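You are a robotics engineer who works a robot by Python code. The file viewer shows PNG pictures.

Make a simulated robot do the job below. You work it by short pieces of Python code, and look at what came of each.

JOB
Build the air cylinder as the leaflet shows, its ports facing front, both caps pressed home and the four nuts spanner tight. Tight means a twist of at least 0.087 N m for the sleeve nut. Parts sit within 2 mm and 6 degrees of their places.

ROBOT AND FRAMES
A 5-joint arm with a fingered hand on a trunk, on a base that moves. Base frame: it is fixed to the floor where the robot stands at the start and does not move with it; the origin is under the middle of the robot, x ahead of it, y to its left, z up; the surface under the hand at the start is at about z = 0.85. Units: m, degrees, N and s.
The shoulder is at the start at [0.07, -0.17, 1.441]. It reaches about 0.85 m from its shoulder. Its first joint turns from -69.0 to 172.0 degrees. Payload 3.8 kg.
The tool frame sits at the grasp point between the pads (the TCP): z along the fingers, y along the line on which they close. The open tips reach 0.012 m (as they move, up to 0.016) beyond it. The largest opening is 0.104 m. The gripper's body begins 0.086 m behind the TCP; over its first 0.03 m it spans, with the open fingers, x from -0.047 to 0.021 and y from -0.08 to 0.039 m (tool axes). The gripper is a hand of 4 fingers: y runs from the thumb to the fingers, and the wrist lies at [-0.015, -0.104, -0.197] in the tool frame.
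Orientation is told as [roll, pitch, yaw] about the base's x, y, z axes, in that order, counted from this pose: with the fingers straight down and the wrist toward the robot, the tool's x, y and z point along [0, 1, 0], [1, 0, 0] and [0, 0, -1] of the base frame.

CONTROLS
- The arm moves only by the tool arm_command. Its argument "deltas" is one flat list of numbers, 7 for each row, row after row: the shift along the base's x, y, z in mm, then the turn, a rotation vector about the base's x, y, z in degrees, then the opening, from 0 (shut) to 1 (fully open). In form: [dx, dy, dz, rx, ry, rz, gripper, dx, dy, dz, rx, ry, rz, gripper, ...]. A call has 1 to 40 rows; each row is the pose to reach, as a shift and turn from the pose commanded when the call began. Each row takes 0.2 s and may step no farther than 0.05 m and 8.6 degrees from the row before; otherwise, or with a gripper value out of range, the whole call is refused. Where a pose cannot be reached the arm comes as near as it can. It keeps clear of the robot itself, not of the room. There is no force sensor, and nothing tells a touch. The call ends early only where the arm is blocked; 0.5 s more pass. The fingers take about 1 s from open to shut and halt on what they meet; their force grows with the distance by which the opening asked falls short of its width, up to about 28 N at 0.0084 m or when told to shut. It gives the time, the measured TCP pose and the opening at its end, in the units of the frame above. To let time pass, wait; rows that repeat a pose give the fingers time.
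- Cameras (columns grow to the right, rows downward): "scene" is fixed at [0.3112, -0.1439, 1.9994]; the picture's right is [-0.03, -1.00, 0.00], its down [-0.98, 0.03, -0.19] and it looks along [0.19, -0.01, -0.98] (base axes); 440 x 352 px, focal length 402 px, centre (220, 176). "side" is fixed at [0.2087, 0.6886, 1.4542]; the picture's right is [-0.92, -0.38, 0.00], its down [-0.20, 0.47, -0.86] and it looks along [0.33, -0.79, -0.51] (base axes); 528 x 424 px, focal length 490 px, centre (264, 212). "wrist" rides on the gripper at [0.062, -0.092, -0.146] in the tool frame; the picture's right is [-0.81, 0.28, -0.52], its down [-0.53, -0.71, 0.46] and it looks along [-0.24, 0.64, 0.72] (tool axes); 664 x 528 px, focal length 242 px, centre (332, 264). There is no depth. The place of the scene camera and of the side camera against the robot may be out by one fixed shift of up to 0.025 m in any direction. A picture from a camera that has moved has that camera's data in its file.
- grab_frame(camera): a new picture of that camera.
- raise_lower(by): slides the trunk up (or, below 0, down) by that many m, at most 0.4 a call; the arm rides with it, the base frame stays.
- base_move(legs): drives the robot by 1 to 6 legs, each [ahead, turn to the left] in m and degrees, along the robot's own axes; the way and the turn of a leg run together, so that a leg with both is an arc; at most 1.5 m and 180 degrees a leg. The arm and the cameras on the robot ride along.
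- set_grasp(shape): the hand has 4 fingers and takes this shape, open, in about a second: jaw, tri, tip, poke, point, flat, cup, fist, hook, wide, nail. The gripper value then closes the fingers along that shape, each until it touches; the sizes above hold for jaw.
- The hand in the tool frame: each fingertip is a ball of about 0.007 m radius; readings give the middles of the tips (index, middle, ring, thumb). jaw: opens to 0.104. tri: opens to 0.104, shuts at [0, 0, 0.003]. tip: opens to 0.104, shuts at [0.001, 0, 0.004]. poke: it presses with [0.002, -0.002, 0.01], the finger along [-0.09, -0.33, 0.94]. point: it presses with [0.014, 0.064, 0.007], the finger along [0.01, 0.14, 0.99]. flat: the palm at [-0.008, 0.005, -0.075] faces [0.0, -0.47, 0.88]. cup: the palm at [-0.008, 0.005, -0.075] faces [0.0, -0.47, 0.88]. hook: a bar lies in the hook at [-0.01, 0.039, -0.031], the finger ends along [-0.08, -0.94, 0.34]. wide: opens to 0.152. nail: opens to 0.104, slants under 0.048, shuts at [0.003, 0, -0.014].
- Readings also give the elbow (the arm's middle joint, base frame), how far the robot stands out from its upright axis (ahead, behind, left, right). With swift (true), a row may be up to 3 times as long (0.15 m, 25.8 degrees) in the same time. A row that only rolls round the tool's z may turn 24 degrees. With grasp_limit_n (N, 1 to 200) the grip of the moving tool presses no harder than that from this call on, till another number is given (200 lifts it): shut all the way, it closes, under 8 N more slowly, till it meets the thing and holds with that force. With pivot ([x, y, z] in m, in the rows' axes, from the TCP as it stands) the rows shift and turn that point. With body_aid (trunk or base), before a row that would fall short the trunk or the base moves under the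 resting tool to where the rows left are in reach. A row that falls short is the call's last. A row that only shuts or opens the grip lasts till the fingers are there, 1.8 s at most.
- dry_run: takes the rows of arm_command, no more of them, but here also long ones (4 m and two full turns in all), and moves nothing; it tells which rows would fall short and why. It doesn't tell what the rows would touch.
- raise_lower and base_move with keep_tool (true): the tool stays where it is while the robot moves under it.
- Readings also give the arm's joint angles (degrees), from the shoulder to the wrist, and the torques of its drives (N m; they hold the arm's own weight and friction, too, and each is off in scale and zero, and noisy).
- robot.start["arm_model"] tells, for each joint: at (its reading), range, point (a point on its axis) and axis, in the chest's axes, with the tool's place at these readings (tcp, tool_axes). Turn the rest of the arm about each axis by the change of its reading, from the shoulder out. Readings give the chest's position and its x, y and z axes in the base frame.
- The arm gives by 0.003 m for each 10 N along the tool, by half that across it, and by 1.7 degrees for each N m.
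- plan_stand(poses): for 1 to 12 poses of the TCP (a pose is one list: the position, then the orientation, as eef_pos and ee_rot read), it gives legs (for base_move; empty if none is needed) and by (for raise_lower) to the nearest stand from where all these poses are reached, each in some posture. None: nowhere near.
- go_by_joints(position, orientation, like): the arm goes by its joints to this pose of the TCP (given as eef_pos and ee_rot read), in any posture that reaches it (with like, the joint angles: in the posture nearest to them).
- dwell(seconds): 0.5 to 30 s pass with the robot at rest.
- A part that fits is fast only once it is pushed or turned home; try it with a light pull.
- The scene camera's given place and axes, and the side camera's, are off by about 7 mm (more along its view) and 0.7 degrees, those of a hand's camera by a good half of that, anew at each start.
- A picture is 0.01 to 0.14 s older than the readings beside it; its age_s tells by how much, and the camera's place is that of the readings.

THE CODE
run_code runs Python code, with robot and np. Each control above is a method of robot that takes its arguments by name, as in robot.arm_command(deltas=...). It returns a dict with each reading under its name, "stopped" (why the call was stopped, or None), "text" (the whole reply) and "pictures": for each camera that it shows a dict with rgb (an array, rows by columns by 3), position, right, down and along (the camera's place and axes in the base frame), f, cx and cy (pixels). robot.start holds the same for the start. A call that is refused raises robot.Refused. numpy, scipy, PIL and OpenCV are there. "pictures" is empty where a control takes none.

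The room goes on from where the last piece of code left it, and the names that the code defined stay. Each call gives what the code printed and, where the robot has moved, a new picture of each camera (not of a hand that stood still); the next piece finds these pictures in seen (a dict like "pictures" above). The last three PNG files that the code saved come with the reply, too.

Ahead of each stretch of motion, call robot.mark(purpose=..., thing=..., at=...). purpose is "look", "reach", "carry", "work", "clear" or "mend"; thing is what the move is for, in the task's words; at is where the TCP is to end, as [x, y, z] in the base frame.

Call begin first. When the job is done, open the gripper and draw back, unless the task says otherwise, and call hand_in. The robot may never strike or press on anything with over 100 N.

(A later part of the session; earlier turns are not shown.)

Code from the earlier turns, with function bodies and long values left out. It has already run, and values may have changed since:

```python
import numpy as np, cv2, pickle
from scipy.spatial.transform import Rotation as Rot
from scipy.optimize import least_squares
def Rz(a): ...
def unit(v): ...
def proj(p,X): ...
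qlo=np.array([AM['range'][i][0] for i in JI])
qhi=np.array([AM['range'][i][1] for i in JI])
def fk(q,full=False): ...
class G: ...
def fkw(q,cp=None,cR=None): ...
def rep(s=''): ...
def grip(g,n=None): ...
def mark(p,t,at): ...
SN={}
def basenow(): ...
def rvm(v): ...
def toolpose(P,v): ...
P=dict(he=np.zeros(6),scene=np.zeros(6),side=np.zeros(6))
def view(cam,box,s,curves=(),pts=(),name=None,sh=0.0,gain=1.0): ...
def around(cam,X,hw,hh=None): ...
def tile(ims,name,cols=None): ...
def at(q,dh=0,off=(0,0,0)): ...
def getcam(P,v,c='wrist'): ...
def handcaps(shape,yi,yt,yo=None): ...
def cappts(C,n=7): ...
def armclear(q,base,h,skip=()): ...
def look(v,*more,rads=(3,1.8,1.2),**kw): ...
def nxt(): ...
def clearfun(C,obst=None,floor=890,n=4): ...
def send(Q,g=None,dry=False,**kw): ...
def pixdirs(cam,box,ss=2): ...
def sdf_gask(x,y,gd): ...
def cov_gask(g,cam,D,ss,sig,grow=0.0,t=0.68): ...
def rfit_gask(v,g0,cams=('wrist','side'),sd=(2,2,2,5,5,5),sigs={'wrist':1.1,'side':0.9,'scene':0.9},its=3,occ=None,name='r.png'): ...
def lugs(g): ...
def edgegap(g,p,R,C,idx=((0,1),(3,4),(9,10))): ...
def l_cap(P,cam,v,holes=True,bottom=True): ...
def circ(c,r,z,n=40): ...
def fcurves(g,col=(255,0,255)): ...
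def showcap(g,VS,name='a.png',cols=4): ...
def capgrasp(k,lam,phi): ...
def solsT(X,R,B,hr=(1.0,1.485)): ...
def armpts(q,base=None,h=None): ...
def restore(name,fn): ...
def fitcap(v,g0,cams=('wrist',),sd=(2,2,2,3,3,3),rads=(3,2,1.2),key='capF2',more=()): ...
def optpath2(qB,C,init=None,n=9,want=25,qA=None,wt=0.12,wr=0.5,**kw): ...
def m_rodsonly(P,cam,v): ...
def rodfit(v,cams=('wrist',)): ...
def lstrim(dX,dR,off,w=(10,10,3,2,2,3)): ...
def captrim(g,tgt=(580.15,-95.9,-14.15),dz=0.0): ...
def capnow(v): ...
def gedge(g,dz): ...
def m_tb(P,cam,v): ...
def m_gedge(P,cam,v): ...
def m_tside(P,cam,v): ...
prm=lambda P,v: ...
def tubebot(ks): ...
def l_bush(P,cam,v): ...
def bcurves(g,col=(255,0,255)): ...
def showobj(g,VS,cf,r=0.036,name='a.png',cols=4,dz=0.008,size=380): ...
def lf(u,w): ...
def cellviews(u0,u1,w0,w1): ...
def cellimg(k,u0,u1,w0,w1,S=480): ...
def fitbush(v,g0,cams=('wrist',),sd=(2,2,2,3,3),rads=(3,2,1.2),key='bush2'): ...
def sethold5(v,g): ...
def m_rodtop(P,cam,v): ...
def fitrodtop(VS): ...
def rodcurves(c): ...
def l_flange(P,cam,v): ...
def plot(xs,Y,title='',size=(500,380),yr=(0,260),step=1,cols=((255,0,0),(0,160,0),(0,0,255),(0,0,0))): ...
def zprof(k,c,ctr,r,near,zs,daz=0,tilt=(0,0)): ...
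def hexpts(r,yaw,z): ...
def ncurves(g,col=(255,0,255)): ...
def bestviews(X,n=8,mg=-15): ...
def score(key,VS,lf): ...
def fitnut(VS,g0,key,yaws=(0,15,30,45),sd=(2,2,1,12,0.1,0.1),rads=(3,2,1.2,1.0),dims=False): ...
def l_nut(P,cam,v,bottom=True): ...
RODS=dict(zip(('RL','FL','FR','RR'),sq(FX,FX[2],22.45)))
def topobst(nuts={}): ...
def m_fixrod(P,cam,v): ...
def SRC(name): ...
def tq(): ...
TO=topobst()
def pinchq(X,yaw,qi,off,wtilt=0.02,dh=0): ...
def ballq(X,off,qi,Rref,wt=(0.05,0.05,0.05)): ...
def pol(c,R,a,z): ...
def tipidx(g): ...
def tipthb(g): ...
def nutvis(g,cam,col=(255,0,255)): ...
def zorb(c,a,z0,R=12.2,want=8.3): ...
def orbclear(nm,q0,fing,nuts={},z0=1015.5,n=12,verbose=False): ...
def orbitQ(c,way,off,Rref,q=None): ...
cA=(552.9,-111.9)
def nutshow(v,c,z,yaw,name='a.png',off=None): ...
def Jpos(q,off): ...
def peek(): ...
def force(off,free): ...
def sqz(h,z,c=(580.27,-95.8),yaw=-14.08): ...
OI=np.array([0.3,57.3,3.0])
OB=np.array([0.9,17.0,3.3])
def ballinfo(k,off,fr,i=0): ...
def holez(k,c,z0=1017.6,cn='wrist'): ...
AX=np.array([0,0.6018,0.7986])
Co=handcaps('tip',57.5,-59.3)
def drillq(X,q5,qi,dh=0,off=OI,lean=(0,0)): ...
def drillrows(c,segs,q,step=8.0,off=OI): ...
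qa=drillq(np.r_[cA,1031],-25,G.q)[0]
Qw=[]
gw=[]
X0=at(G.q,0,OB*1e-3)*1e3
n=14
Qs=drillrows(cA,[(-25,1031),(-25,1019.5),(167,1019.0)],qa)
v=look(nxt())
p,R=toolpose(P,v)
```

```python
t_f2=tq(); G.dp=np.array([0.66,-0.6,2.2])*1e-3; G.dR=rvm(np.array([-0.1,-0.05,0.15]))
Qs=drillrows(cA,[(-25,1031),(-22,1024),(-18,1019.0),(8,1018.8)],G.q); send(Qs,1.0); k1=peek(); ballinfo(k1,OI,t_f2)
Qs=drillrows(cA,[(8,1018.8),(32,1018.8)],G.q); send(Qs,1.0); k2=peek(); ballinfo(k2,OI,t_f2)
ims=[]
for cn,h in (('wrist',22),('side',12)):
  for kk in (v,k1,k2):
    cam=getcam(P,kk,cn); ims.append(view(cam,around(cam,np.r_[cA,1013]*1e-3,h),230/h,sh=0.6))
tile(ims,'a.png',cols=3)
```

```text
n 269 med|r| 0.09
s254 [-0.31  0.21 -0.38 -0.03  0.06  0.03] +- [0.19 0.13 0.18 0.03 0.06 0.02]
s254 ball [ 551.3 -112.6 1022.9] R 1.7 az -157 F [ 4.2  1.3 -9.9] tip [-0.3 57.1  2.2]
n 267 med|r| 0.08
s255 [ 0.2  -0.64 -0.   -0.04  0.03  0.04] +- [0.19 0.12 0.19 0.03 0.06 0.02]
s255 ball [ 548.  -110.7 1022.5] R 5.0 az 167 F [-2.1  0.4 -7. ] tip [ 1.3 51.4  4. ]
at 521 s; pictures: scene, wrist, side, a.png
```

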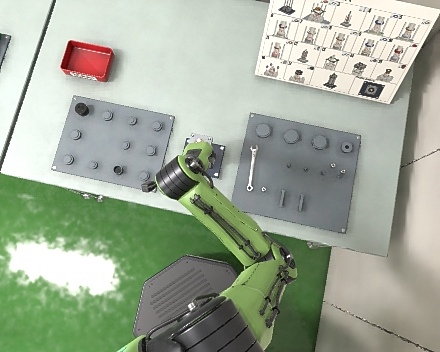

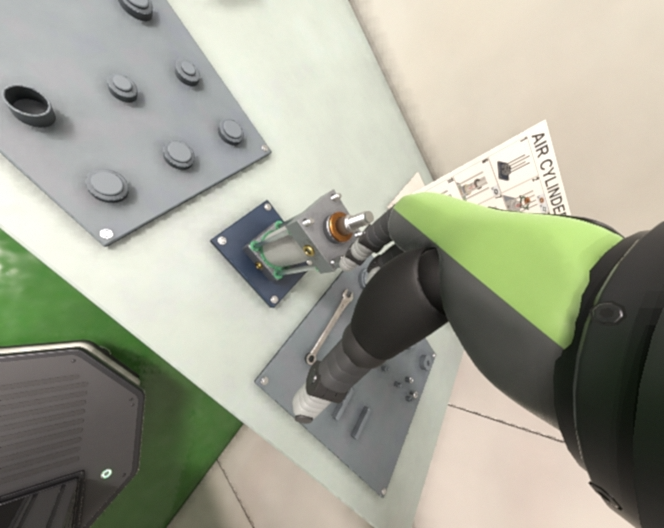

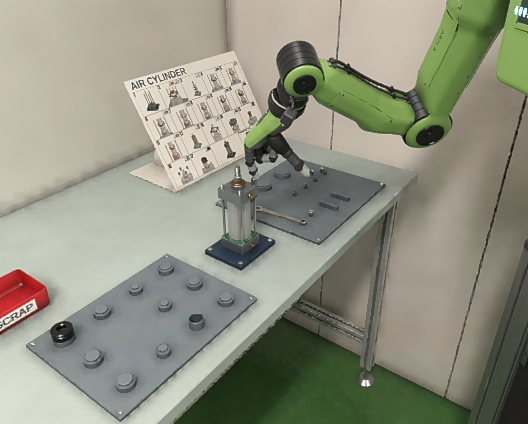

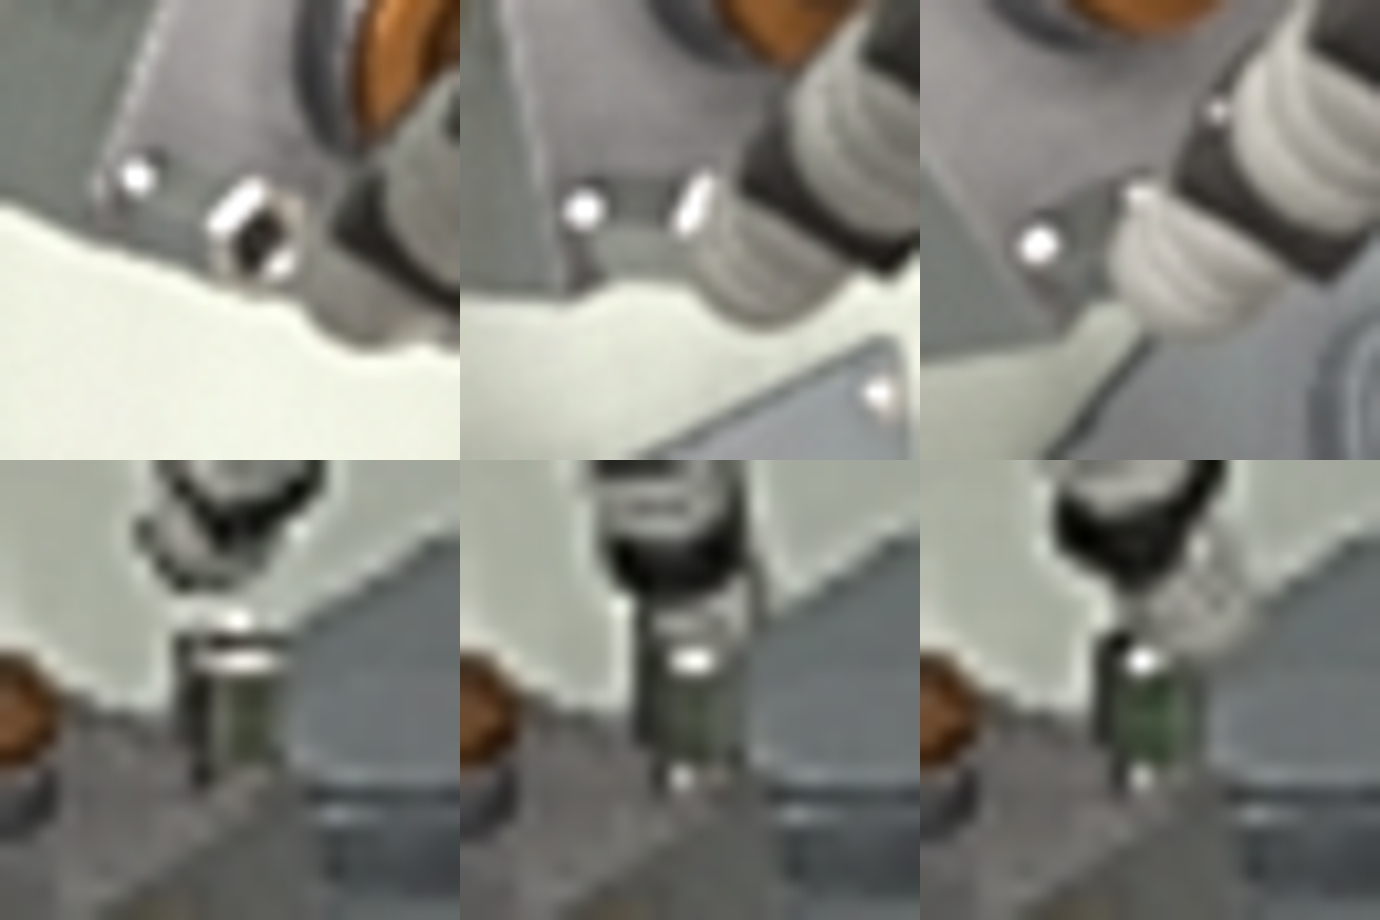

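```python
q=drillq(np.r_[cA,1031],32,G.q)[0]; mark('clear','nut (front right)',at(q)); send([drillq(np.r_[cA,1025],32,G.q)[0],q],1.0)
v=look(nxt()); print(holez(v,cA)); nutshow(v,cA,1017.3,-5,off=OI)
import time
t0=time.time(); 
for i in range(2000): fk(G.q)
print((time.time()-t0)/2000); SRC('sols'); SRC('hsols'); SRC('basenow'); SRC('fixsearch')
```

```text
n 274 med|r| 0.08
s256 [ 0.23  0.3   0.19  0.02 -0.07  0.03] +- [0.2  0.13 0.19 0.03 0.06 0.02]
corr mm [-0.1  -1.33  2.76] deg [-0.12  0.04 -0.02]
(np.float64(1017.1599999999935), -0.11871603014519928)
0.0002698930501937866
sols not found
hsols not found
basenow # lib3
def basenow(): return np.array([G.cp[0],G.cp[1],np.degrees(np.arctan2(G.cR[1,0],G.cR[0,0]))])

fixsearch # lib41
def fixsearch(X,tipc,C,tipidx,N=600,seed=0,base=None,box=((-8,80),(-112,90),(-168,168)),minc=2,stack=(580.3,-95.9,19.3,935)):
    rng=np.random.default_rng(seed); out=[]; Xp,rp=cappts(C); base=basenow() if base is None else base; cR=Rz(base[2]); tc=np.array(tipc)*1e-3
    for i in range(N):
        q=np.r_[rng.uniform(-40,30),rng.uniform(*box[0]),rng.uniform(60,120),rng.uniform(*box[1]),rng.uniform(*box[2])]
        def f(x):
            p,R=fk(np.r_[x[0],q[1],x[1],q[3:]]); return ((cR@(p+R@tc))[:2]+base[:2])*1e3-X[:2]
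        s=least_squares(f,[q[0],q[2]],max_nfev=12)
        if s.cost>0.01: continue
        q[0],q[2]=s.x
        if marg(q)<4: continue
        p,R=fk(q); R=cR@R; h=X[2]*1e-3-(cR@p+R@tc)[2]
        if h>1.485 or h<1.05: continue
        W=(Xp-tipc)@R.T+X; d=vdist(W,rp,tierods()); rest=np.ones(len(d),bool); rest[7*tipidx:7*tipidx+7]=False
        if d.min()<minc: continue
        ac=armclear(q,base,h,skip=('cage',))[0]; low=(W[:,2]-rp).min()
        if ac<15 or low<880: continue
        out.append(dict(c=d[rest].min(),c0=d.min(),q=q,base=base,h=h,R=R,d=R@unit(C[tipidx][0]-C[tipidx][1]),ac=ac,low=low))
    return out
at 522 s; pictures: scene, wrist, side, a.png
```

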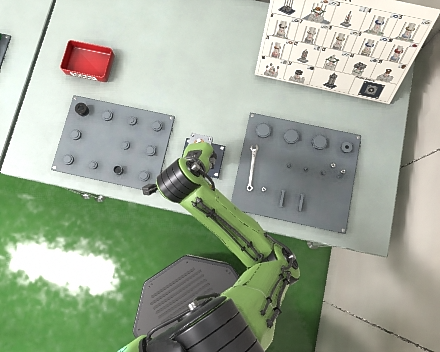

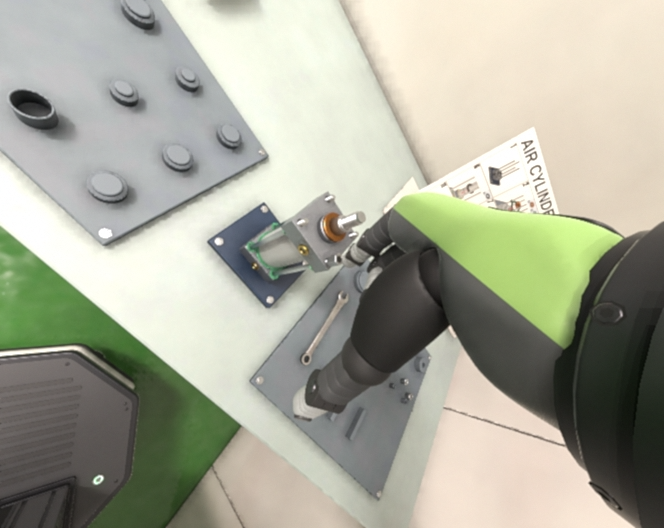

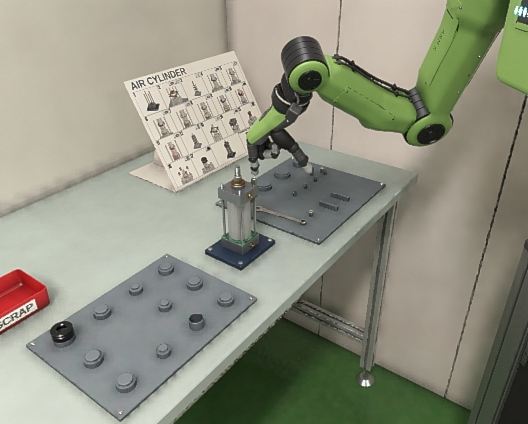

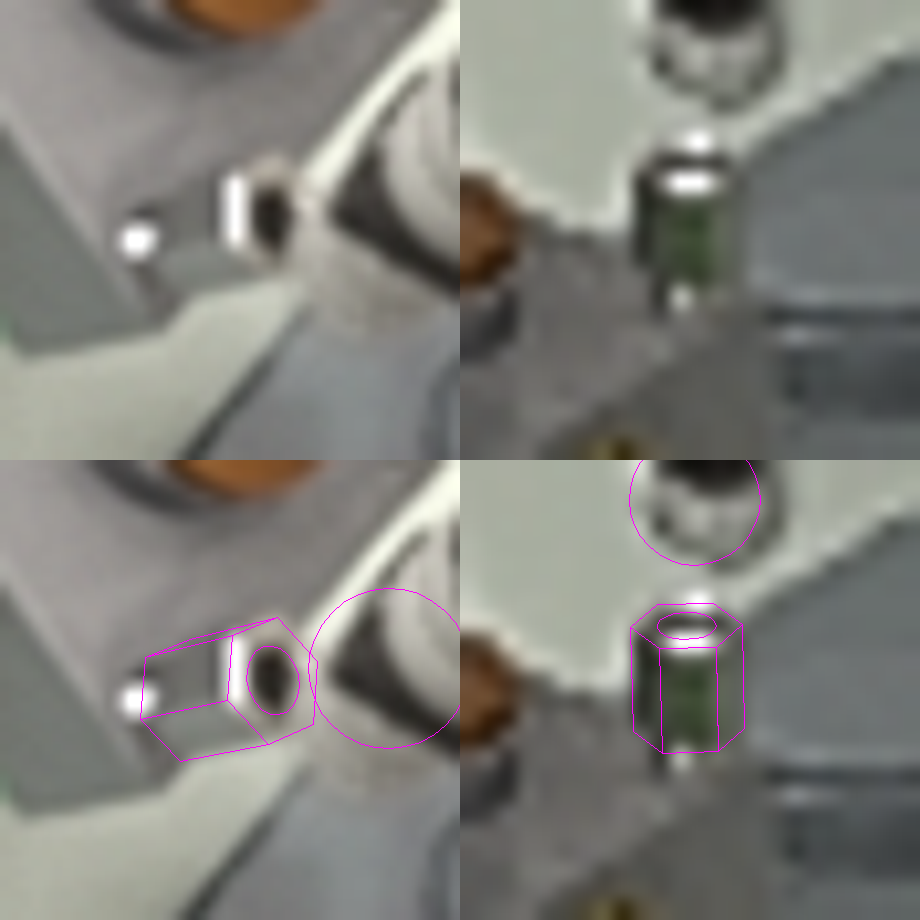

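```python
src='''
_qr=np.array([0.,30,100,-60,60]); _p,_R,_J=fk(_qr,True); _JP=[np.array(j[0]) for j in _J]; _JA=[np.array(j[1]) for j in _J]
def fkb(Qs):
    Qs=np.atleast_2d(Qs); n=len(Qs); p=np.tile(_p,(n,1)); R=np.tile(_R,(n,1,1))
    for j in range(4,-1,-1):
        M=Rot.from_rotvec(np.radians(Qs[:,j]-_qr[j])[:,None]*_JA[j]).as_matrix(); p=_JP[j]+np.einsum('nij,nj->ni',M,p-_JP[j]); R=M@R
    return p,R
def gridik(X,base,h,off,q45,q0s=((0,30,110),),its=14):
    """q1..q3 that put tool point off (mm) at X (mm), for each (q4,q5)"""
    cR=Rz(base[2]); T=cR.T@(np.array(X)*1e-3-G.dp-[base[0],base[1],h]); off=np.array(off)*1e-3; out=[]
    for q0 in q0s:
        Qs=np.c_[np.tile(q0,(len(q45),1)),q45].astype(float)
        f=lambda Qs:(lambda p,R:p+R@off)(*fkb(Qs))
        for it in range(its):
            e=T-f(Qs); J=np.stack([(f(Qs+np.eye(5)[j]*0.05)-(T-e))/0.05 for j in range(3)],2)
            d=np.linalg.solve(J.transpose(0,2,1)@J+1e-8*np.eye(3),np.einsum('nji,nj->ni',J,e)[...,None])[...,0]; Qs[:,:3]+=np.clip(d,-20,20)
        ok=(np.linalg.norm(T-f(Qs),axis=1)<2e-4)&(Qs>qlo+2).all(1)&(Qs<qhi-2).all(1); out.append((Qs,ok,G.dR@cR@fkb(Qs)[1]))
    return out
def clearb(X,Rs,off,C,T,n=4):
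    Xp,r=cappts(C,n); T=np.array(T); W=np.array(X)+np.einsum('nij,kj->nki',Rs,Xp-off)
    d=np.hypot(np.maximum(np.linalg.norm(W[:,:,None,:2]-T[:,:2],axis=3)-T[:,2],0),np.maximum(W[:,:,2:3]-T[:,3],0)).min(2)-r
    return d.min(1)
'''
open('lib54.py','w').write(src); exec(src)
print(fkb(G.q)[0],fk(G.q)[0], G.cp, G.h)
from scipy import ndimage
g4=np.arange(-112,113,4.); g5=np.arange(-168,169,4.); q45=np.array([(a,b) for a in g4 for b in g5]); Cp=handcaps('tip',11.5,-11.5); OP=np.array([0.8,0,3.0])
def pinchspan(nm,base,h,bmax=10,z=1013,nuts={},minc=1.0,q0s=((0,30,110),),full=False):
    c=RODS[nm]; X=np.r_[c,z]; T=[o for o in topobst(nuts) if np.hypot(o[0]-c[0],o[1]-c[1])>3]; res=[]
    for Qs,ok,Rs in gridik(X,base,h,OP,q45,q0s):
        be=np.degrees(np.arcsin(Rs[:,2,1])); ya=np.degrees(np.arctan2(Rs[:,1,1],Rs[:,0,1])); ok=ok&(abs(be)<=bmax)&(Rs[:,2,2]<-0.3)
        cl=np.full(len(ok),-9.); cl[ok]=clearb(X,Rs[ok],OP,Cp,T) if ok.any() else []; ok&=cl>minc
        L,n=ndimage.label(ok.reshape(len(g4),len(g5)),np.ones((3,3))); L=L.ravel()
        for i in range(1,n+1):
            m=np.where(L==i)[0]; mu=np.degrees(np.angle(np.exp(1j*np.radians(ya[m])).mean())); y=(ya[m]-mu+180)%360-180+mu
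            res.append((round(y.max()-y.min()),round(y.max()),round(y.min()),Qs[m[y.argmax()]].round(),Qs[m[y.argmin()]].round()))
    return sorted(res,key=lambda r:-r[0])
b=basenow()
for nm in ('FR','RR','FL','RL'):
    for h in (1.30,1.35,1.40,1.44,1.485):
        r=pinchspan(nm,b,h); print(nm,h,*[str(x[:3]) for x in r[:3]],r[0][3:] if r else '')
```

```text
[[ 0.3541 -0.3123 -0.3955]] [ 0.3541 -0.3123 -0.3955] [ 0.0319 -0.0273  1.44  ] 1.44
FR 1.3 (9, -14, -24) (array([  -0.,   38.,  141., -112.,   56.]), array([  -2.,   39.,  142., -112.,   68.]))
FR 1.35 (57, -7, -64) (28, 84, 56) (0, 137, 137) (array([-40.,  83., 136., -60., 120.]), array([  -6.,   34.,  136., -112.,  116.]))
FR 1.4 (72, 7, -64) (70, 125, 55) (6, 9, 3) (array([-41.,  75., 124., -36., 104.]), array([  -4.,   30.,  126., -112.,  108.]))
FR 1.44 (65, 8, -57) (50, 106, 56) (array([-37.,  59., 104.,   0., 100.]), array([  -3.,   27.,  118., -108.,   96.]))
FR 1.485 (50, 1, -49) (39, 96, 57) (array([-24.,  37., 116., -52.,  60.]), array([-14.,  29., 116., -84., 100.]))
RR 1.3 (74, 51, -23) (18, 37, 19) (1, 153, 152) (array([-17.,  55., 138., -72.,   8.]), array([   6.,   39.,  132., -112.,   60.]))
RR 1.35 (79, 52, -27) (25, -9, -34) (24, 31, 7) (array([-19.,  49., 132., -64.,   4.]), array([ -6.,  41., 130., -96.,  76.]))
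RR 1.4 (88, 53, -35) (array([-16.,  38., 125., -64., -12.]), array([-28.,  54., 123., -56., 124.]))
RR 1.44 (88, 54, -34) (array([-19.,  37., 118., -52.,  -8.]), array([-27.,  48., 115., -48., 120.]))
RR 1.485 (90, 55, -35) (array([-15.,  30., 111., -52., -20.]), array([-22.,  39., 108., -48., 108.]))
FL 1.3 (50, 60, 10) (25, 91, 66) (array([ -2.,  26., 141., -92., -36.]), array([   3.,   30.,  139., -104.,   28.]))
FL 1.35 (80, 90, 10) (0, 86, 86) (0, 86, 86) (array([-30.,  49., 133., -36., -36.]), array([  10.,   23.,  126., -112.,   16.]))
FL 1.4 (80, 91, 11) (array([-30.,  38., 123., -24., -48.]), array([   6.,   22.,  120., -104.,   16.]))
FL 1.44 (76, 91, 15) (array([-29.,  31., 113., -12., -56.]), array([  0.,  22., 117., -92.,  16.]))
FL 1.485 (71, 89, 18) (array([-27.,  25.,  97.,  12., -48.]), array([ -1.,  20., 110., -84.,  12.]))
RL 1.3 (12, -13, -25) (array([  13.,   30.,  127., -112.,   44.]), array([  11.,   32.,  129., -112.,   60.]))
RL 1.35 (24, -10, -35) (array([  15.,   26.,  117., -112.,   36.]), array([  11.,   28.,  120., -112.,   68.]))
RL 1.4 (31, -9, -40) (array([  11.,   25.,  111., -104.,   36.]), array([  10.,   26.,  112., -108.,   72.]))
RL 1.44 (34, -7, -41) (array([  8.,  24., 106., -96.,  36.]), array([   6.,   25.,  108., -100.,   76.]))
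RL 1.485 (32, -10, -42) (array([  6.,  23., 100., -88.,  40.]), array([ -3.,  26., 106., -80.,  88.]))
at 522 s; pictures: none, as the robot has not moved
```

```python
def pmap(nm,base,h,z=1013,nuts={},q0s=((0,30,110),)):
    c=RODS[nm]; X=np.r_[c,z]; T=[o for o in topobst(nuts) if np.hypot(o[0]-c[0],o[1]-c[1])>3]
    Qs,ok,Rs=gridik(X,base,h,OP,q45,q0s)[0]
    be=np.degrees(np.arcsin(Rs[:,2,1])); ya=np.degrees(np.arctan2(Rs[:,1,1],Rs[:,0,1])); ti=np.degrees(np.arctan2(Rs[:,2,0],-Rs[:,2,2]))
    ok=ok&(abs(be)<=22)&(Rs[:,2,2]<-0.3); cl=np.full(len(ok),-9.); cl[ok]=clearb(X,Rs[ok],OP,Cp,T)
    return Qs,ok,ya,be,ti,cl,Rs
for h in (1.44,1.40):
    Qs,ok,ya,be,ti,cl,Rs=pmap('FR',b,h); print('h',h)
    for a in (-112,-100,-88,-76):
        m=np.where(ok&(q45[:,0]==a)&(q45[:,1]%12==0)&(cl>-3))[0]; print(a,' '.join('%d:[%.0f %.0f %.0f %.0f]'%(Qs[i,4],ya[i],be[i],ti[i],cl[i]) for i in m))
```

```text
h 1.44
-112 36:[-15 -18 -18 -2] 48:[-24 -15 -14 1] 60:[-33 -12 -9 1] 72:[-42 -11 -4 1] 84:[-52 -10 1 1] 96:[-61 -11 6 1] 108:[-70 -12 11 1] 120:[-79 -15 16 0] 132:[-89 -18 20 -1]
-100 48:[-14 -7 -8 1] 60:[-24 -5 -3 2] 72:[-33 -5 3 2] 84:[-42 -6 8 2] 96:[-51 -8 14 1] 108:[-60 -11 19 1] 120:[-70 -15 24 0] 132:[-79 -20 27 -1]
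-88 60:[-15 0 1 3] 72:[-24 -0 7 3] 84:[-34 -2 13 3] 96:[-43 -5 19 2] 108:[-52 -9 24 1] 120:[-60 -14 29 0] 132:[-69 -19 34 -1]
-76 -36:[60 -20 -42 0] -24:[53 -14 -38 -0] -12:[45 -9 -34 -2] 60:[-7 5 3 1] 72:[-16 4 10 3] 84:[-25 2 16 3] 96:[-34 -2 23 3] 108:[-43 -6 29 2] 120:[-51 -12 34 1] 132:[-60 -18 39 -1]
h 1.4
-112 36:[-10 -10 -15 -3] 48:[-19 -8 -10 2] 60:[-28 -6 -5 2] 72:[-37 -5 1 2] 84:[-46 -6 6 2] 96:[-55 -7 12 2] 108:[-64 -10 17 1] 120:[-74 -14 22 0] 132:[-83 -18 26 -1]
-100 48:[-10 -1 -7 -2] 60:[-19 0 -1 3] 72:[-28 -0 5 3] 84:[-37 -1 12 3] 96:[-46 -4 18 2] 108:[-55 -7 23 1] 120:[-64 -12 28 1] 132:[-73 -18 33 -0]
-88 -36:[57 -21 -42 -0] -24:[50 -16 -39 -2] 60:[-10 6 1 2] 72:[-19 5 8 2] 84:[-28 3 14 3] 96:[-37 -0 21 3] 108:[-46 -4 27 2] 120:[-54 -10 33 1] 132:[-63 -16 37 -0]
-76 -36:[63 -18 -47 1] -24:[56 -11 -43 1] -12:[49 -6 -38 -1] 0:[42 -1 -33 -2] 60:[-1 10 1 -1] 72:[-10 9 8 2] 84:[-19 7 16 2] 96:[-28 4 22 2] 108:[-36 -1 29 3] 120:[-44 -6 35 2] 132:[-53 -13 40 0] 144:[-61 -21 45 -1]
at 522 s; pictures: none, as the robot has not moved
```

```python
src='''
def strokeq(X,yaw,qi,wb=0.15,off=None,be0=0,dh=0):
    """pinch centre at X, this yaw, pinch line as level as the joints allow without far travel"""
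    off=OP if off is None else off
    def f(q):
        p,R=fkw(q); R=G.dR@R; c=(p+G.dp+[0,0,dh])*1e3+R@off; y=R[:,1]
        return np.r_[3*(c-X),wb*(np.degrees(np.arcsin(y[2]))-be0),(np.degrees(np.arctan2(y[1],y[0]))-yaw+180)%360-180,0.12*(q-qi)]
    return least_squares(f,np.clip(qi,qlo+2.01,qhi-2.01),bounds=(qlo+2,qhi-2)).x
def onnut(X,q45_,qi,off=None):
    off=OP if off is None else off
    def f(x):
        p,R=fkw(np.r_[x,q45_]); return (p+G.dp)*1e3+G.dR@R@off-X
    return np.r_[least_squares(f,qi[:3]).x,q45_]
def pinfo(q):
    R=G.dR@fkw(q)[1]; return np.degrees([np.arctan2(R[1,1],R[0,1]),np.arcsin(R[2,1]),np.arctan2(R[2,0],-R[2,2])])
def strokerows(c,z,a45,b45,qi,n=8,dz=0.0):
    t=np.r_[0,np.cumsum(np.r_[0.55,np.ones(n-2),0.55])]; t/=t[-1]; Q=[]; q=qi
    for s in t: q=onnut(np.r_[c,z+dz*min(1,3*s)],np.array(a45)*(1-s)+np.array(b45)*s,q); Q.append(q)
    return Q
'''
open('lib55.py','w').write(src); exec(src)
G.dp=np.array([0.6,-1.4,2.2])*1e-3; G.dR=rvm(np.array([-0.25,0.12,0.05]))
qi=np.array([-10.6,31.5,122.8,-88.8,58.7])
Sd=strokerows(cA,1014.0,(-90,57),(-112.5,116),qi,n=9,dz=-0.8); Su=strokerows(cA,1014.0,(-90,57),(-112.5,116),qi,n=9)
TA=[o for o in TO if np.hypot(o[0]-553,o[1]+112)>3]; Cg=handcaps('tip',17,-17)
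for q,qu in zip(Sd,Su): print(np.round(q),pinfo(q).round(),round(clearfun(Cp,TA,floor=0)(q).min(),1),round(clearfun(Cg,TA,floor=0)(qu).min(),1))
# way from here
Qw=[]; gw=[]; X0=at(G.q,0,OI*1e-3)*1e3; qh=onnut(np.r_[cA,1025],Su[0][3:],Su[0]); X1=at(qh,0,OB*1e-3)*1e3; n=7
for i in range(1,n+1):
    t=i/n; qi_=G.q+(qh-G.q)*t; off=OI*(1-t)+OB*t; X=X0+(X1-X0)*t+np.array([0,-5,3])*np.sin(np.pi*t)
    Qw.append(ballq(X,off,qi_,G.dR@fkw(qi_)[1])); gw.append(1-0.81*t)
    print(round(clearfun(handcaps('tip',off[1],-off[1]-1),topobst({'FR':1017.5}),floor=0)(Qw[-1]).min(),1),end=' ')
Qw+=[onnut(np.r_[cA,1018],Su[0][3:],Su[0]),Su[0]]; gw+=[0.19,0.19]
print(send(Qw+Sd[1:]+Su[-2::-1],gw+[0.19]*18,dry=True))
```

```text
[-10.  31. 123. -90.  57.] [-14.  -0.  -1.] 2.9 2.6
[ -9.  31. 122. -92.  61.] [-18.  -1.   0.] 3.8 3.9
[ -9.  30. 122. -94.  68.] [-26.  -3.   3.] 3.2 3.4
[ -8.  30. 121. -97.  76.] [-33.  -4.   6.] 2.5 2.9
[  -7.   29.  121. -100.   83.] [-41.  -6.   8.] 2.1 2.4
[  -6.   29.  121. -103.   90.] [-49.  -8.  10.] 1.7 1.8
[  -5.   28.  120. -105.   97.] [-56.  -9.  11.] 1.4 1.3
[  -4.   27.  119. -108.  105.] [-64. -11.  13.] 1.0 0.7
[  -3.   27.  119. -111.  112.] [-72. -13.  14.] 0.7 0.2
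[  -2.   26.  118. -112.  116.] [-76. -14.  14.] 0.5 -0.1
6.2 6.5 6.9 6.9 6.6 6.2 5.8 every row is in reach
fingertips at the last pose, as now bent (base frame): [[0.609, -0.126, 1.015], [0.547, -0.119, 1.065], [0.54, -0.133, 1.074], [0.495, -0.098, 1.017]]
at 524 s; pictures: scene, wrist, side
```

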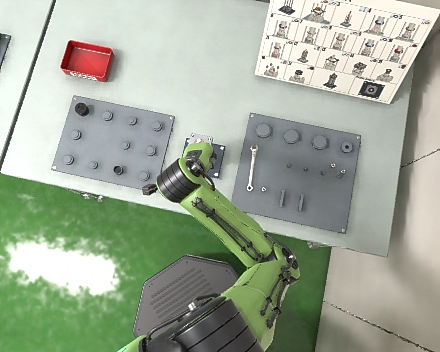

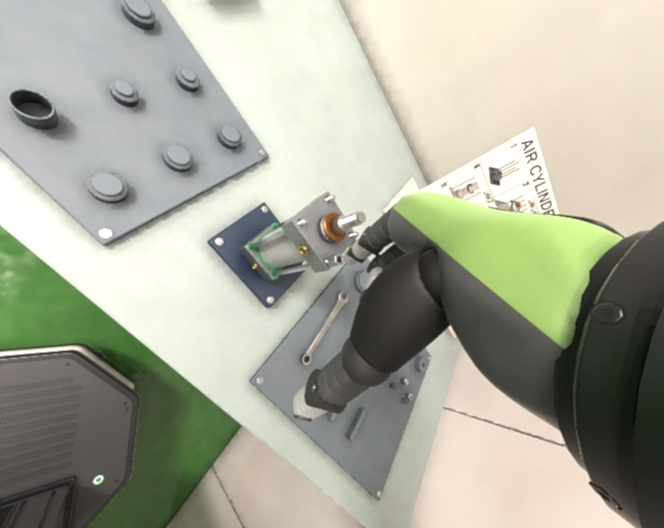

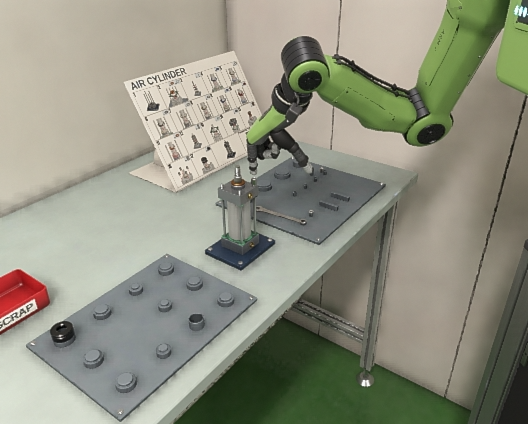

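```python
mark('work','nut (front right)',at(Su[0])); send(Qw,gw); k0=peek(); grip(0,10); ka=peek(); t_0=tq()
send(Sd[1:5],0.0); kb=peek(); print(tq()-t_0,SN[kb]['tips'][[0,3]]*1e3); send(Sd[5:],0.0); kc=peek(); print(tq()-t_0,SN[kc]['tips'][[0,3]]*1e3)
ims=[]
for cn,h in (('wrist',22),('side',12)):
  for kk in (k0,ka,kb,kc):
    cam=getcam(P,kk,cn); ims.append(view(cam,around(cam,np.r_[cA,1013]*1e-3,h),190/h,sh=0.6))
    if cn=='side': p,R=toolpose(P,kk); print(kk,(p*1e3+R@OP).round(1),np.degrees(np.arctan2(R[1,1],R[0,1])).round(1))
tile(ims,'a.png',cols=4)
```

```text
n 211 med|r| 0.09
s257 [ 0.38  0.48  0.16  0.01 -0.1  -0.04] +- [0.19 0.11 0.15 0.03 0.06 0.03]
n 212 med|r| 0.12
s258 [-0.09  0.5  -0.18 -0.08 -0.02 -0.03] +- [0.19 0.11 0.15 0.03 0.06 0.03]
n 193 med|r| 0.14
s259 [-0.14  0.1   0.19 -0.12  0.07  0.38] +- [0.19 0.16 0.17 0.05 0.06 0.02]
[ 0.95 -1.83 -0.41 -0.42 -0.02 -0.18 -0.04] [[  1.1   9.7   4.4]
 [  0.  -10.5   1.6]]
n 181 med|r| 0.09
s260 [ 0.03  0.01 -0.01 -0.07 -0.01 -0.08] +- [0.17 0.15 0.22 0.04 0.06 0.03]
[ 0.88 -1.29 -0.16 -0.26  0.01 -0.23 -0.17] [[  1.1   9.7   4.4]
 [  0.8 -10.1   3.1]]
s257 [ 552.8 -111.9 1014.7] -13.7
s258 [ 552.9 -112.1 1013.8] -13.7
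s259 [ 553.3 -112.  1013.5] -40.4
s260 [ 552.6 -112.2 1013.3] -76.7
at 531 s; pictures: scene, wrist, side, a.png
```

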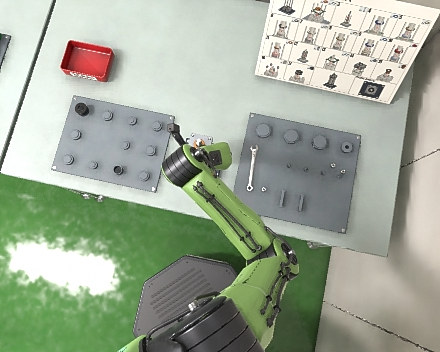

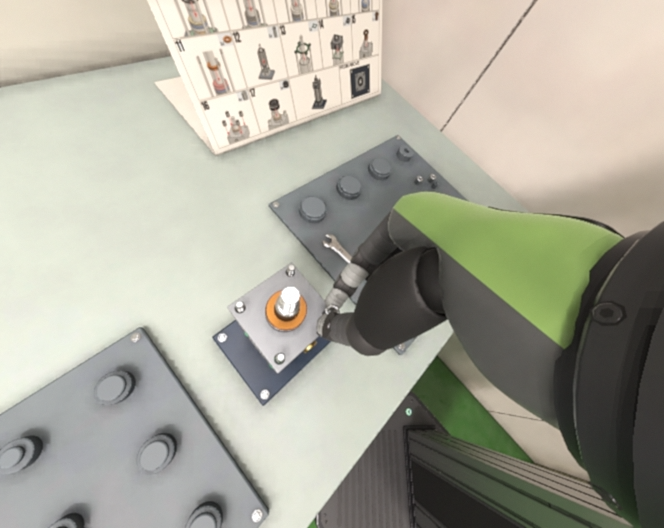

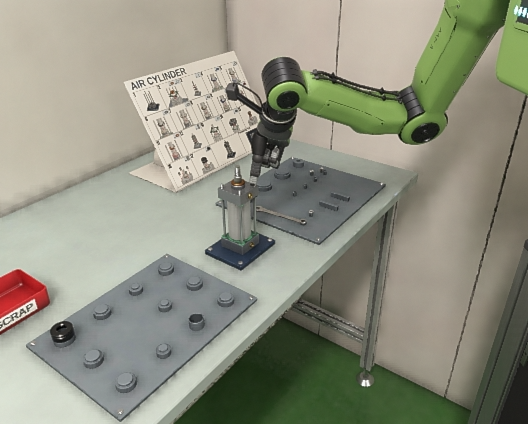

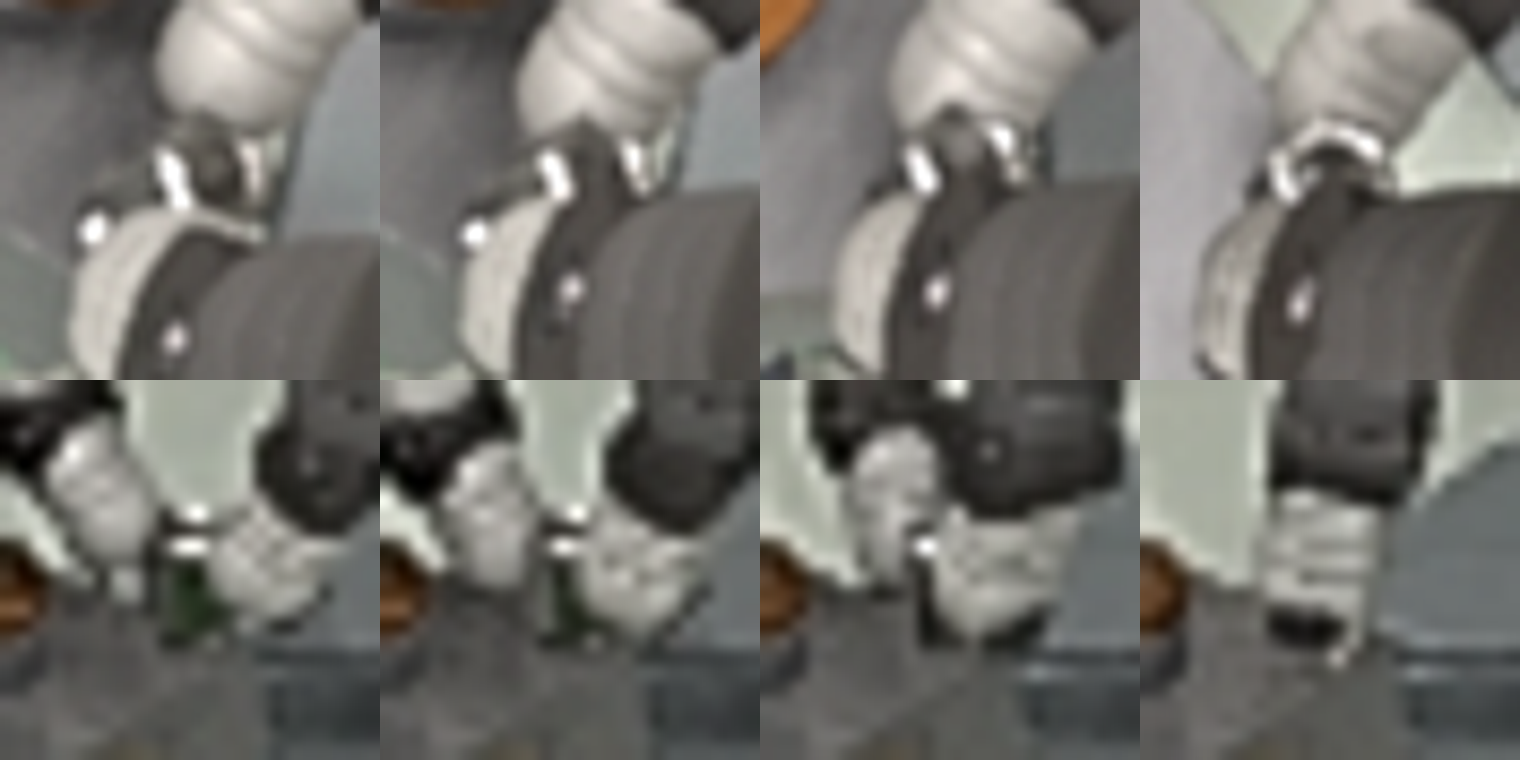

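```python
def ratchet(Sd,Su,n,gopen=0.19,lim=10,last_back=True):
    for i in range(n):
        grip(0,lim); send(Sd[1:],0.0); w=G.w
        if i<n-1 or last_back: grip(gopen); send(Su[-2::-1],gopen)
        print('%.1f'%(w*1e3),end=' ')
grip(0.19); send(Su[-2::-1],0.19); k1=peek()
ratchet(Sd,Su,5); v=look(nxt()); rep()
ims=[]
for cn,h in (('wrist',22),('side',12)):
  for kk in (k0,k1,v):
    cam=getcam(P,kk,cn); ims.append(view(cam,around(cam,np.r_[cA,1013]*1e-3,h),230/h,sh=0.6,curves=[circ0(cA,3.08,1017.2,24)*1e-3]))
tile(ims,'a.png',cols=3)
```

```text
n 217 med|r| 0.08
s261 [-0.28 -1.18  0.28 -0.02 -0.01 -0.01] +- [0.19 0.11 0.15 0.03 0.06 0.03]
3.5 1.5 0.9 3.2 5.8 n 215 med|r| 0.10
s262 [ 0.58 -0.71  0.08  0.01 -0.19  0.07] +- [0.19 0.11 0.15 0.03 0.06 0.03]
corr mm [ 0.7  -1.13  2.11] deg [-0.2  -0.01  0.29]
 t573.3 p [ 0.5518 -0.1124  1.0171] rpy [ -1.2   0.6 -13.8] w0.0197 h1.4400 base [ 0.0284 -0.0216 31.8   ] | meas-model mm [-0.3 -1.1  2.3] deg [-0.2  0.3  0.2]
at 573 s; pictures: scene, wrist, side, a.png
```

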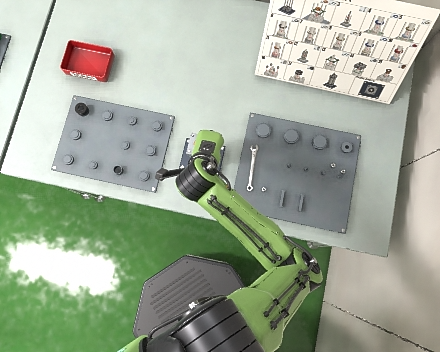

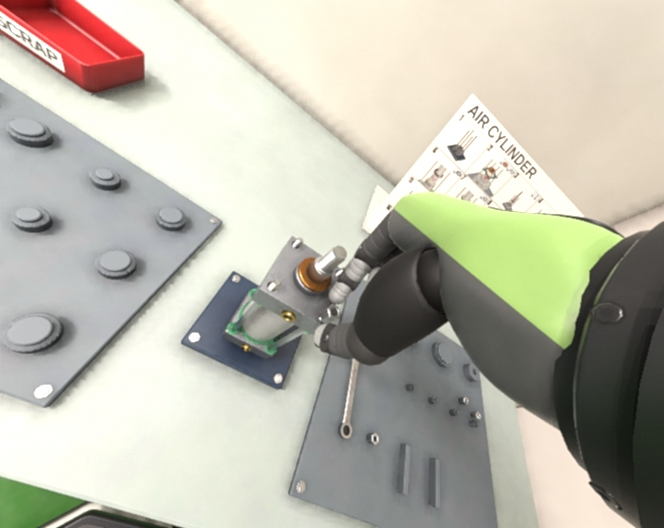

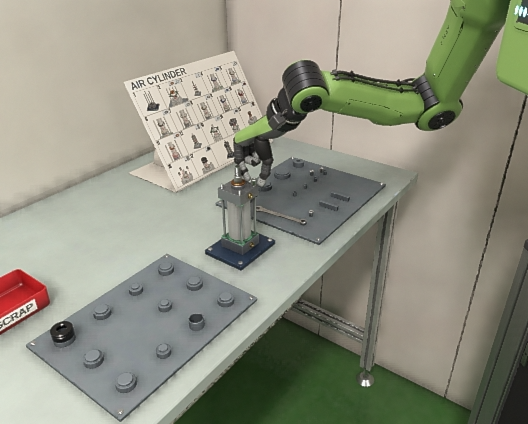

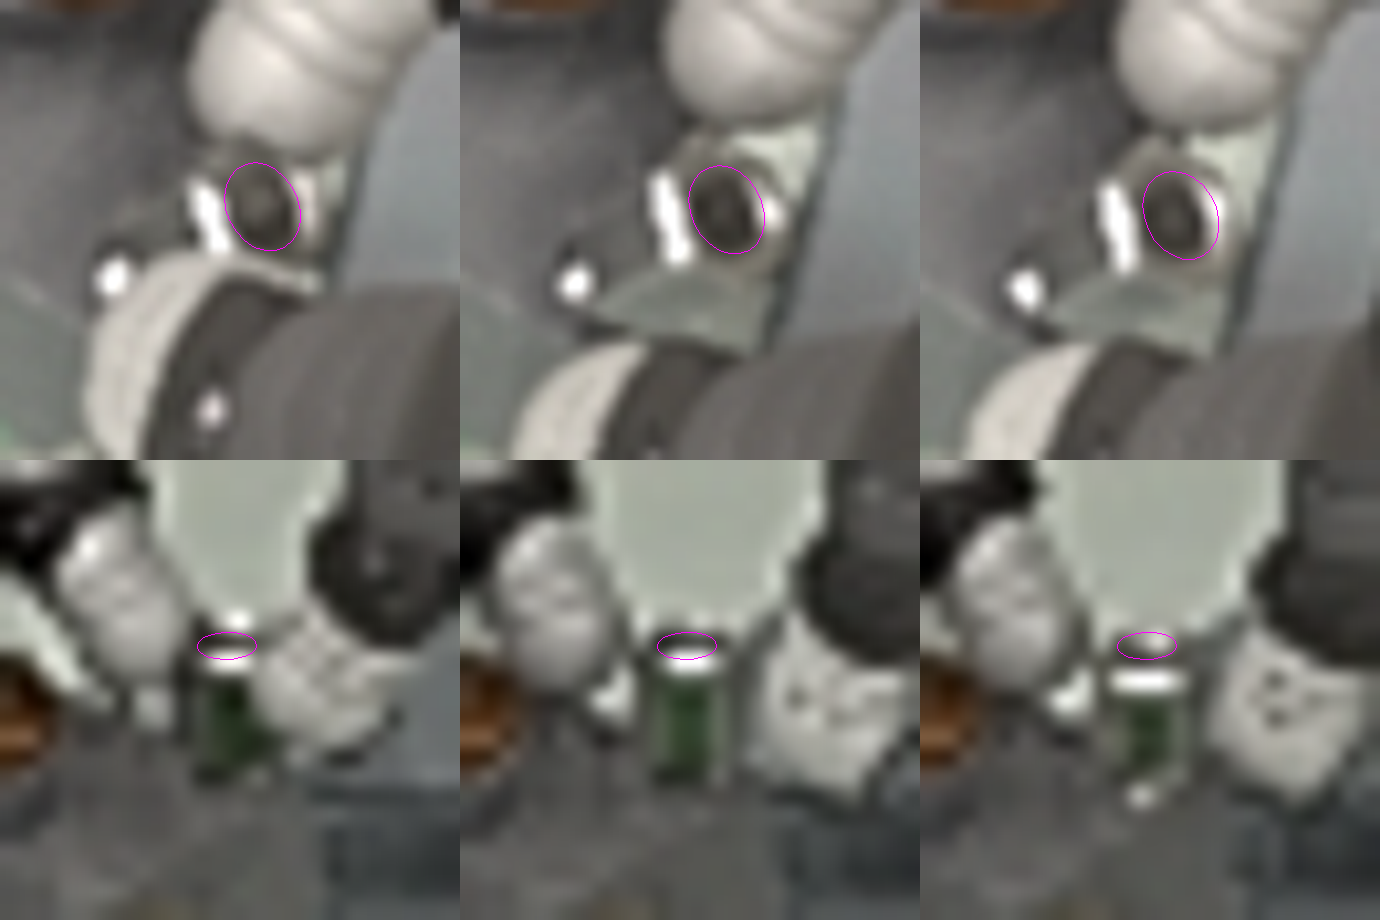

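```python
for k in (k1,v): print(k,holez(k,cA,1016.8))
print(SN['s260']['w'],SN['s259']['w'],SN['s258']['w'])
def hl(k,c,z0,cn='wrist'):
    """height from the bright chamfer facing the camera"""
    cam=getcam(P,k,cn); a=cam['rgb'].astype(float).mean(2); d=unit(cam['position'][:2]*1e3-np.array(c)); e=np.array(c)+4.7*d; zs=np.arange(z0-3.5,z0+3.5,0.1); t=np.array([-d[1],d[0]])
    pr=np.mean([ndimage.map_coordinates(a,(proj(cam,np.c_[np.tile(e+s*t,(len(zs),1)),zs]*1e-3)-0.5)[:,::-1].T,order=3) for s in (-1.5,0,1.5)],0); w=np.maximum(pr-(pr.max()+pr.min())/2,0)
    return round((zs*w).sum()/w.sum(),2)
for k in ('s224','s225','s226','s230','s243','s252','s253','s256',k0,k1,v): print(k,hl(k,cA,1017),end=' | ')
```

```text
s261 (np.float64(1016.2599999999943), 0.8957349672208144)
s262 (np.float64(1015.7199999999948), 0.49218067195878124)
0.0072 0.0071 0.007
s224 1018.22 | s225 1017.88 | s226 1018.13 | s230 1018.48 | s243 1018.06 | s252 1017.17 | s253 1017.61 | s256 1017.65 | s257 1017.45 | s261 1016.92 | s262 1016.3 |
at 573 s; pictures: none, as the robot has not moved
```

```python
src='''
def ratchet(c,ztop,a45,b45,qi,n,rows=9,gopen=0.17,lim=9,drop=0.17,back=True,below=3.0,zmin=1011.6,rb=8):
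    """n pinch strokes; the hand stands open at the stroke's start"""
    Q=[]; gs=[]; qcur=G.q.copy()
    for i in range(n):
        z0=max(ztop-below-drop*i,zmin); z1=max(ztop-below-drop*(i+1),zmin)
        Sd=strokerows(c,z0,a45,b45,qi,n=rows,dz=z1-z0-0.3); Su=strokerows(c,z1,a45,b45,qi,n=rb)
        Q+=[qcur]+Sd[1:]; gs+=[0.0]*len(Sd); qcur=Sd[-1]
        if i<n-1 or back: Q+=[qcur]+Su[-2::-1]; gs+=[gopen]*len(Su); qcur=Su[0]
        if len(Q)+rows+rb+2>40 or i==n-1:
            r=send(Q,gs,grasp_limit_n=lim); Q=[]; gs=[]
            if r['stopped']: print('STOPPED',r['stopped']); return False
    return True
'''
open('lib56.py','w').write(src); exec(src)
t0=time.time()
G.dp=np.array([0.6,-1.4,2.2])*1e-3; G.dR=rvm(np.array([-0.25,0.12,0.05]))
mark('work','nut (front right)',at(Su[0]))
ratchet(cA,1016.2,(-90,57),(-112.5,116),qi,10,rb=9); print(time.time()-t0)
k1=v; v=look(nxt()); rep(); print(hl(v,cA,1015),holez(v,cA,1014.5))
ims=[]
for cn,h in (('wrist',22),('side',12)):
  for kk in (k1,v):
    cam=getcam(P,kk,cn); ims.append(view(cam,around(cam,np.r_[cA,1011]*1e-3,h),230/h,sh=0.6,curves=[circ0(cA,3.08,1014.1,24)*1e-3]))
tile(ims,'a.png',cols=2)
```

```text
191.5527102947235
n 212 med|r| 0.13
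s263 [ 0.21 -0.66 -0.13  0.26 -0.13 -0.82] +- [0.19 0.11 0.15 0.03 0.06 0.03]
corr mm [ 0.56 -1.29  2.57] deg [ 0.11 -0.04 -0.51]
 t630.2 p [ 0.5523 -0.1123  1.0155] rpy [ -1.1   0.8 -13.9] w0.0207 h1.4400 base [ 0.0285 -0.0216 31.9   ] | meas-model mm [ 0.1 -1.1  3.1] deg [-0.1  0.1  0.4]
1014.56 (np.float64(1014.7999999999956), 0.6498768271679164)
at 630 s; pictures: scene, wrist, side, a.png
```

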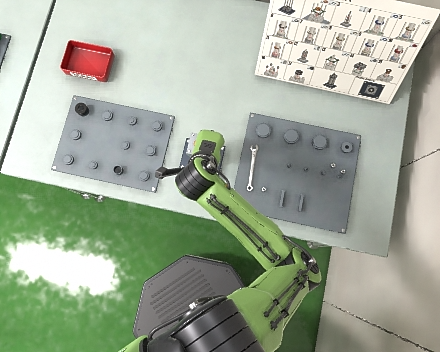

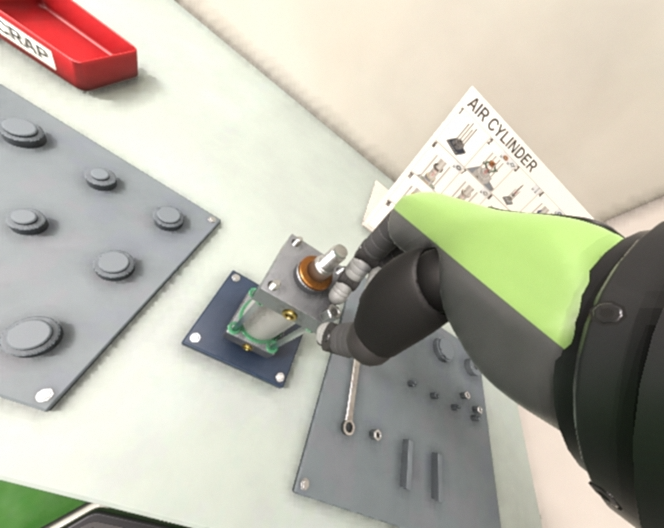

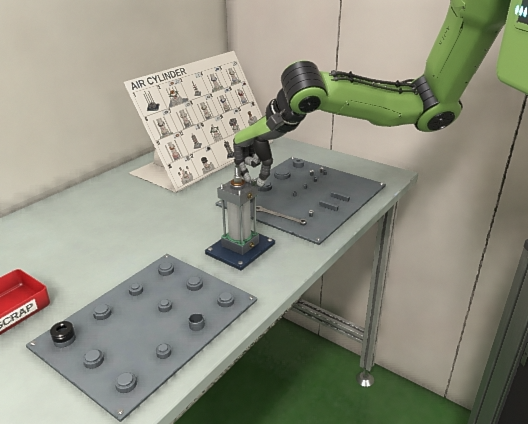

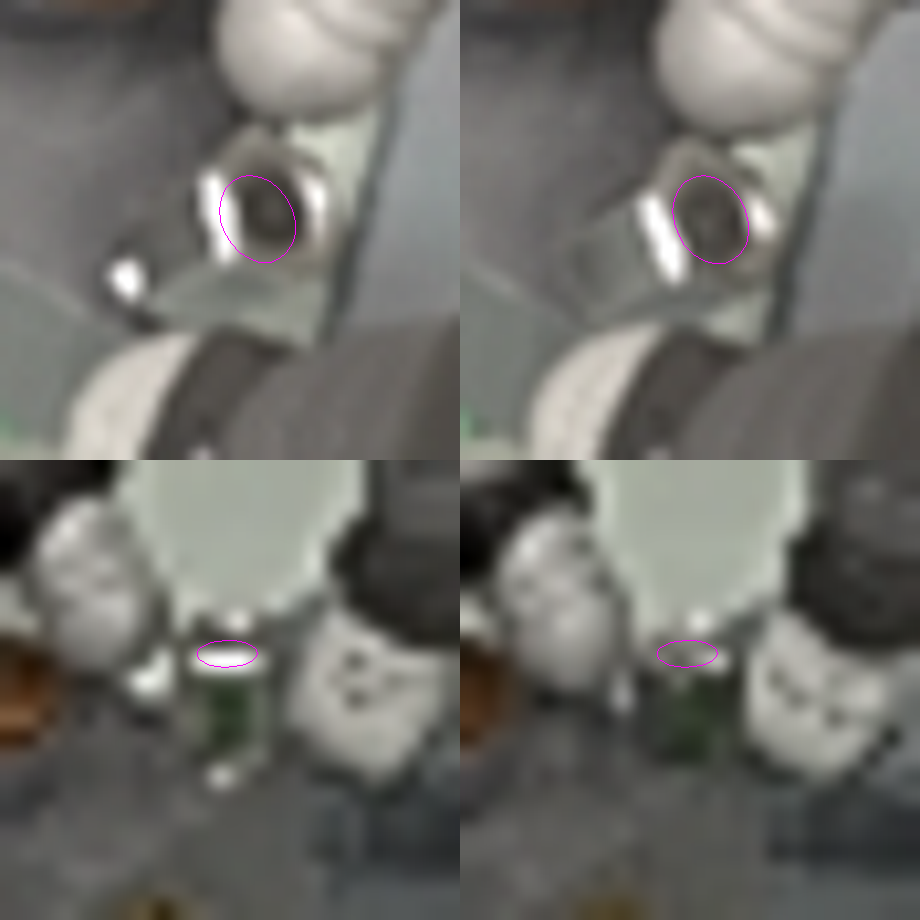

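```python
def onestroke(c,z,a45,b45,qi,rows=9,lim=9,gopen=0.17,mid=5):
    Sd=strokerows(c,z,a45,b45,qi,n=rows,dz=-0.3); Su=strokerows(c,z,a45,b45,qi,n=rows)
    send([G.q]+Sd[1:mid],[0.0]*mid,grasp_limit_n=lim); kb=peek(); send(Sd[mid:],0.0); kc=peek()
    for k in (kb,kc): print(k,'tips',(SN[k]['tips'][[0,3]]*1e3).round(1).tolist(),'w %.1f'%(SN[k]['w']*1e3))
    return kb,kc,Su
def showks(ks,c,z=1012,name='a.png',cur=(),hw=(22,12),size=190):
    ims=[]
    for cn,h in zip(('wrist','side'),hw):
        for kk in ks:
            cam=getcam(P,kk,cn); ims.append(view(cam,around(cam,np.r_[c,z]*1e-3,h),size/h,sh=0.6,curves=list(cur)))
    tile(ims,name,cols=len(ks))
G.dp=np.array([0.6,-1.4,2.3])*1e-3; G.dR=rvm(np.array([-0.2,0.1,0.05]))
kb,kc,Su=onestroke(cA,1011.7,(-90,57),(-112.5,116),qi)
showks(['s259',kb,'s260',kc],cA)
```

```text
n 186 med|r| 0.11
s264 [ 0.23 -0.6  -0.22  0.01 -0.02 -0.03] +- [0.18 0.17 0.18 0.05 0.06 0.02]
n 179 med|r| 0.08
s265 [ 0.77 -0.47 -0.59 -0.06  0.07  0.02] +- [0.16 0.17 0.23 0.04 0.06 0.03]
s264 tips [[0.6, 6.5, 4.0], [-1.7, -6.4, 2.5]] w 0.2
s265 tips [[1.9, 7.0, 5.1], [-0.2, -7.2, 2.0]] w 0.0
at 634 s; pictures: scene, wrist, side, a.png
```

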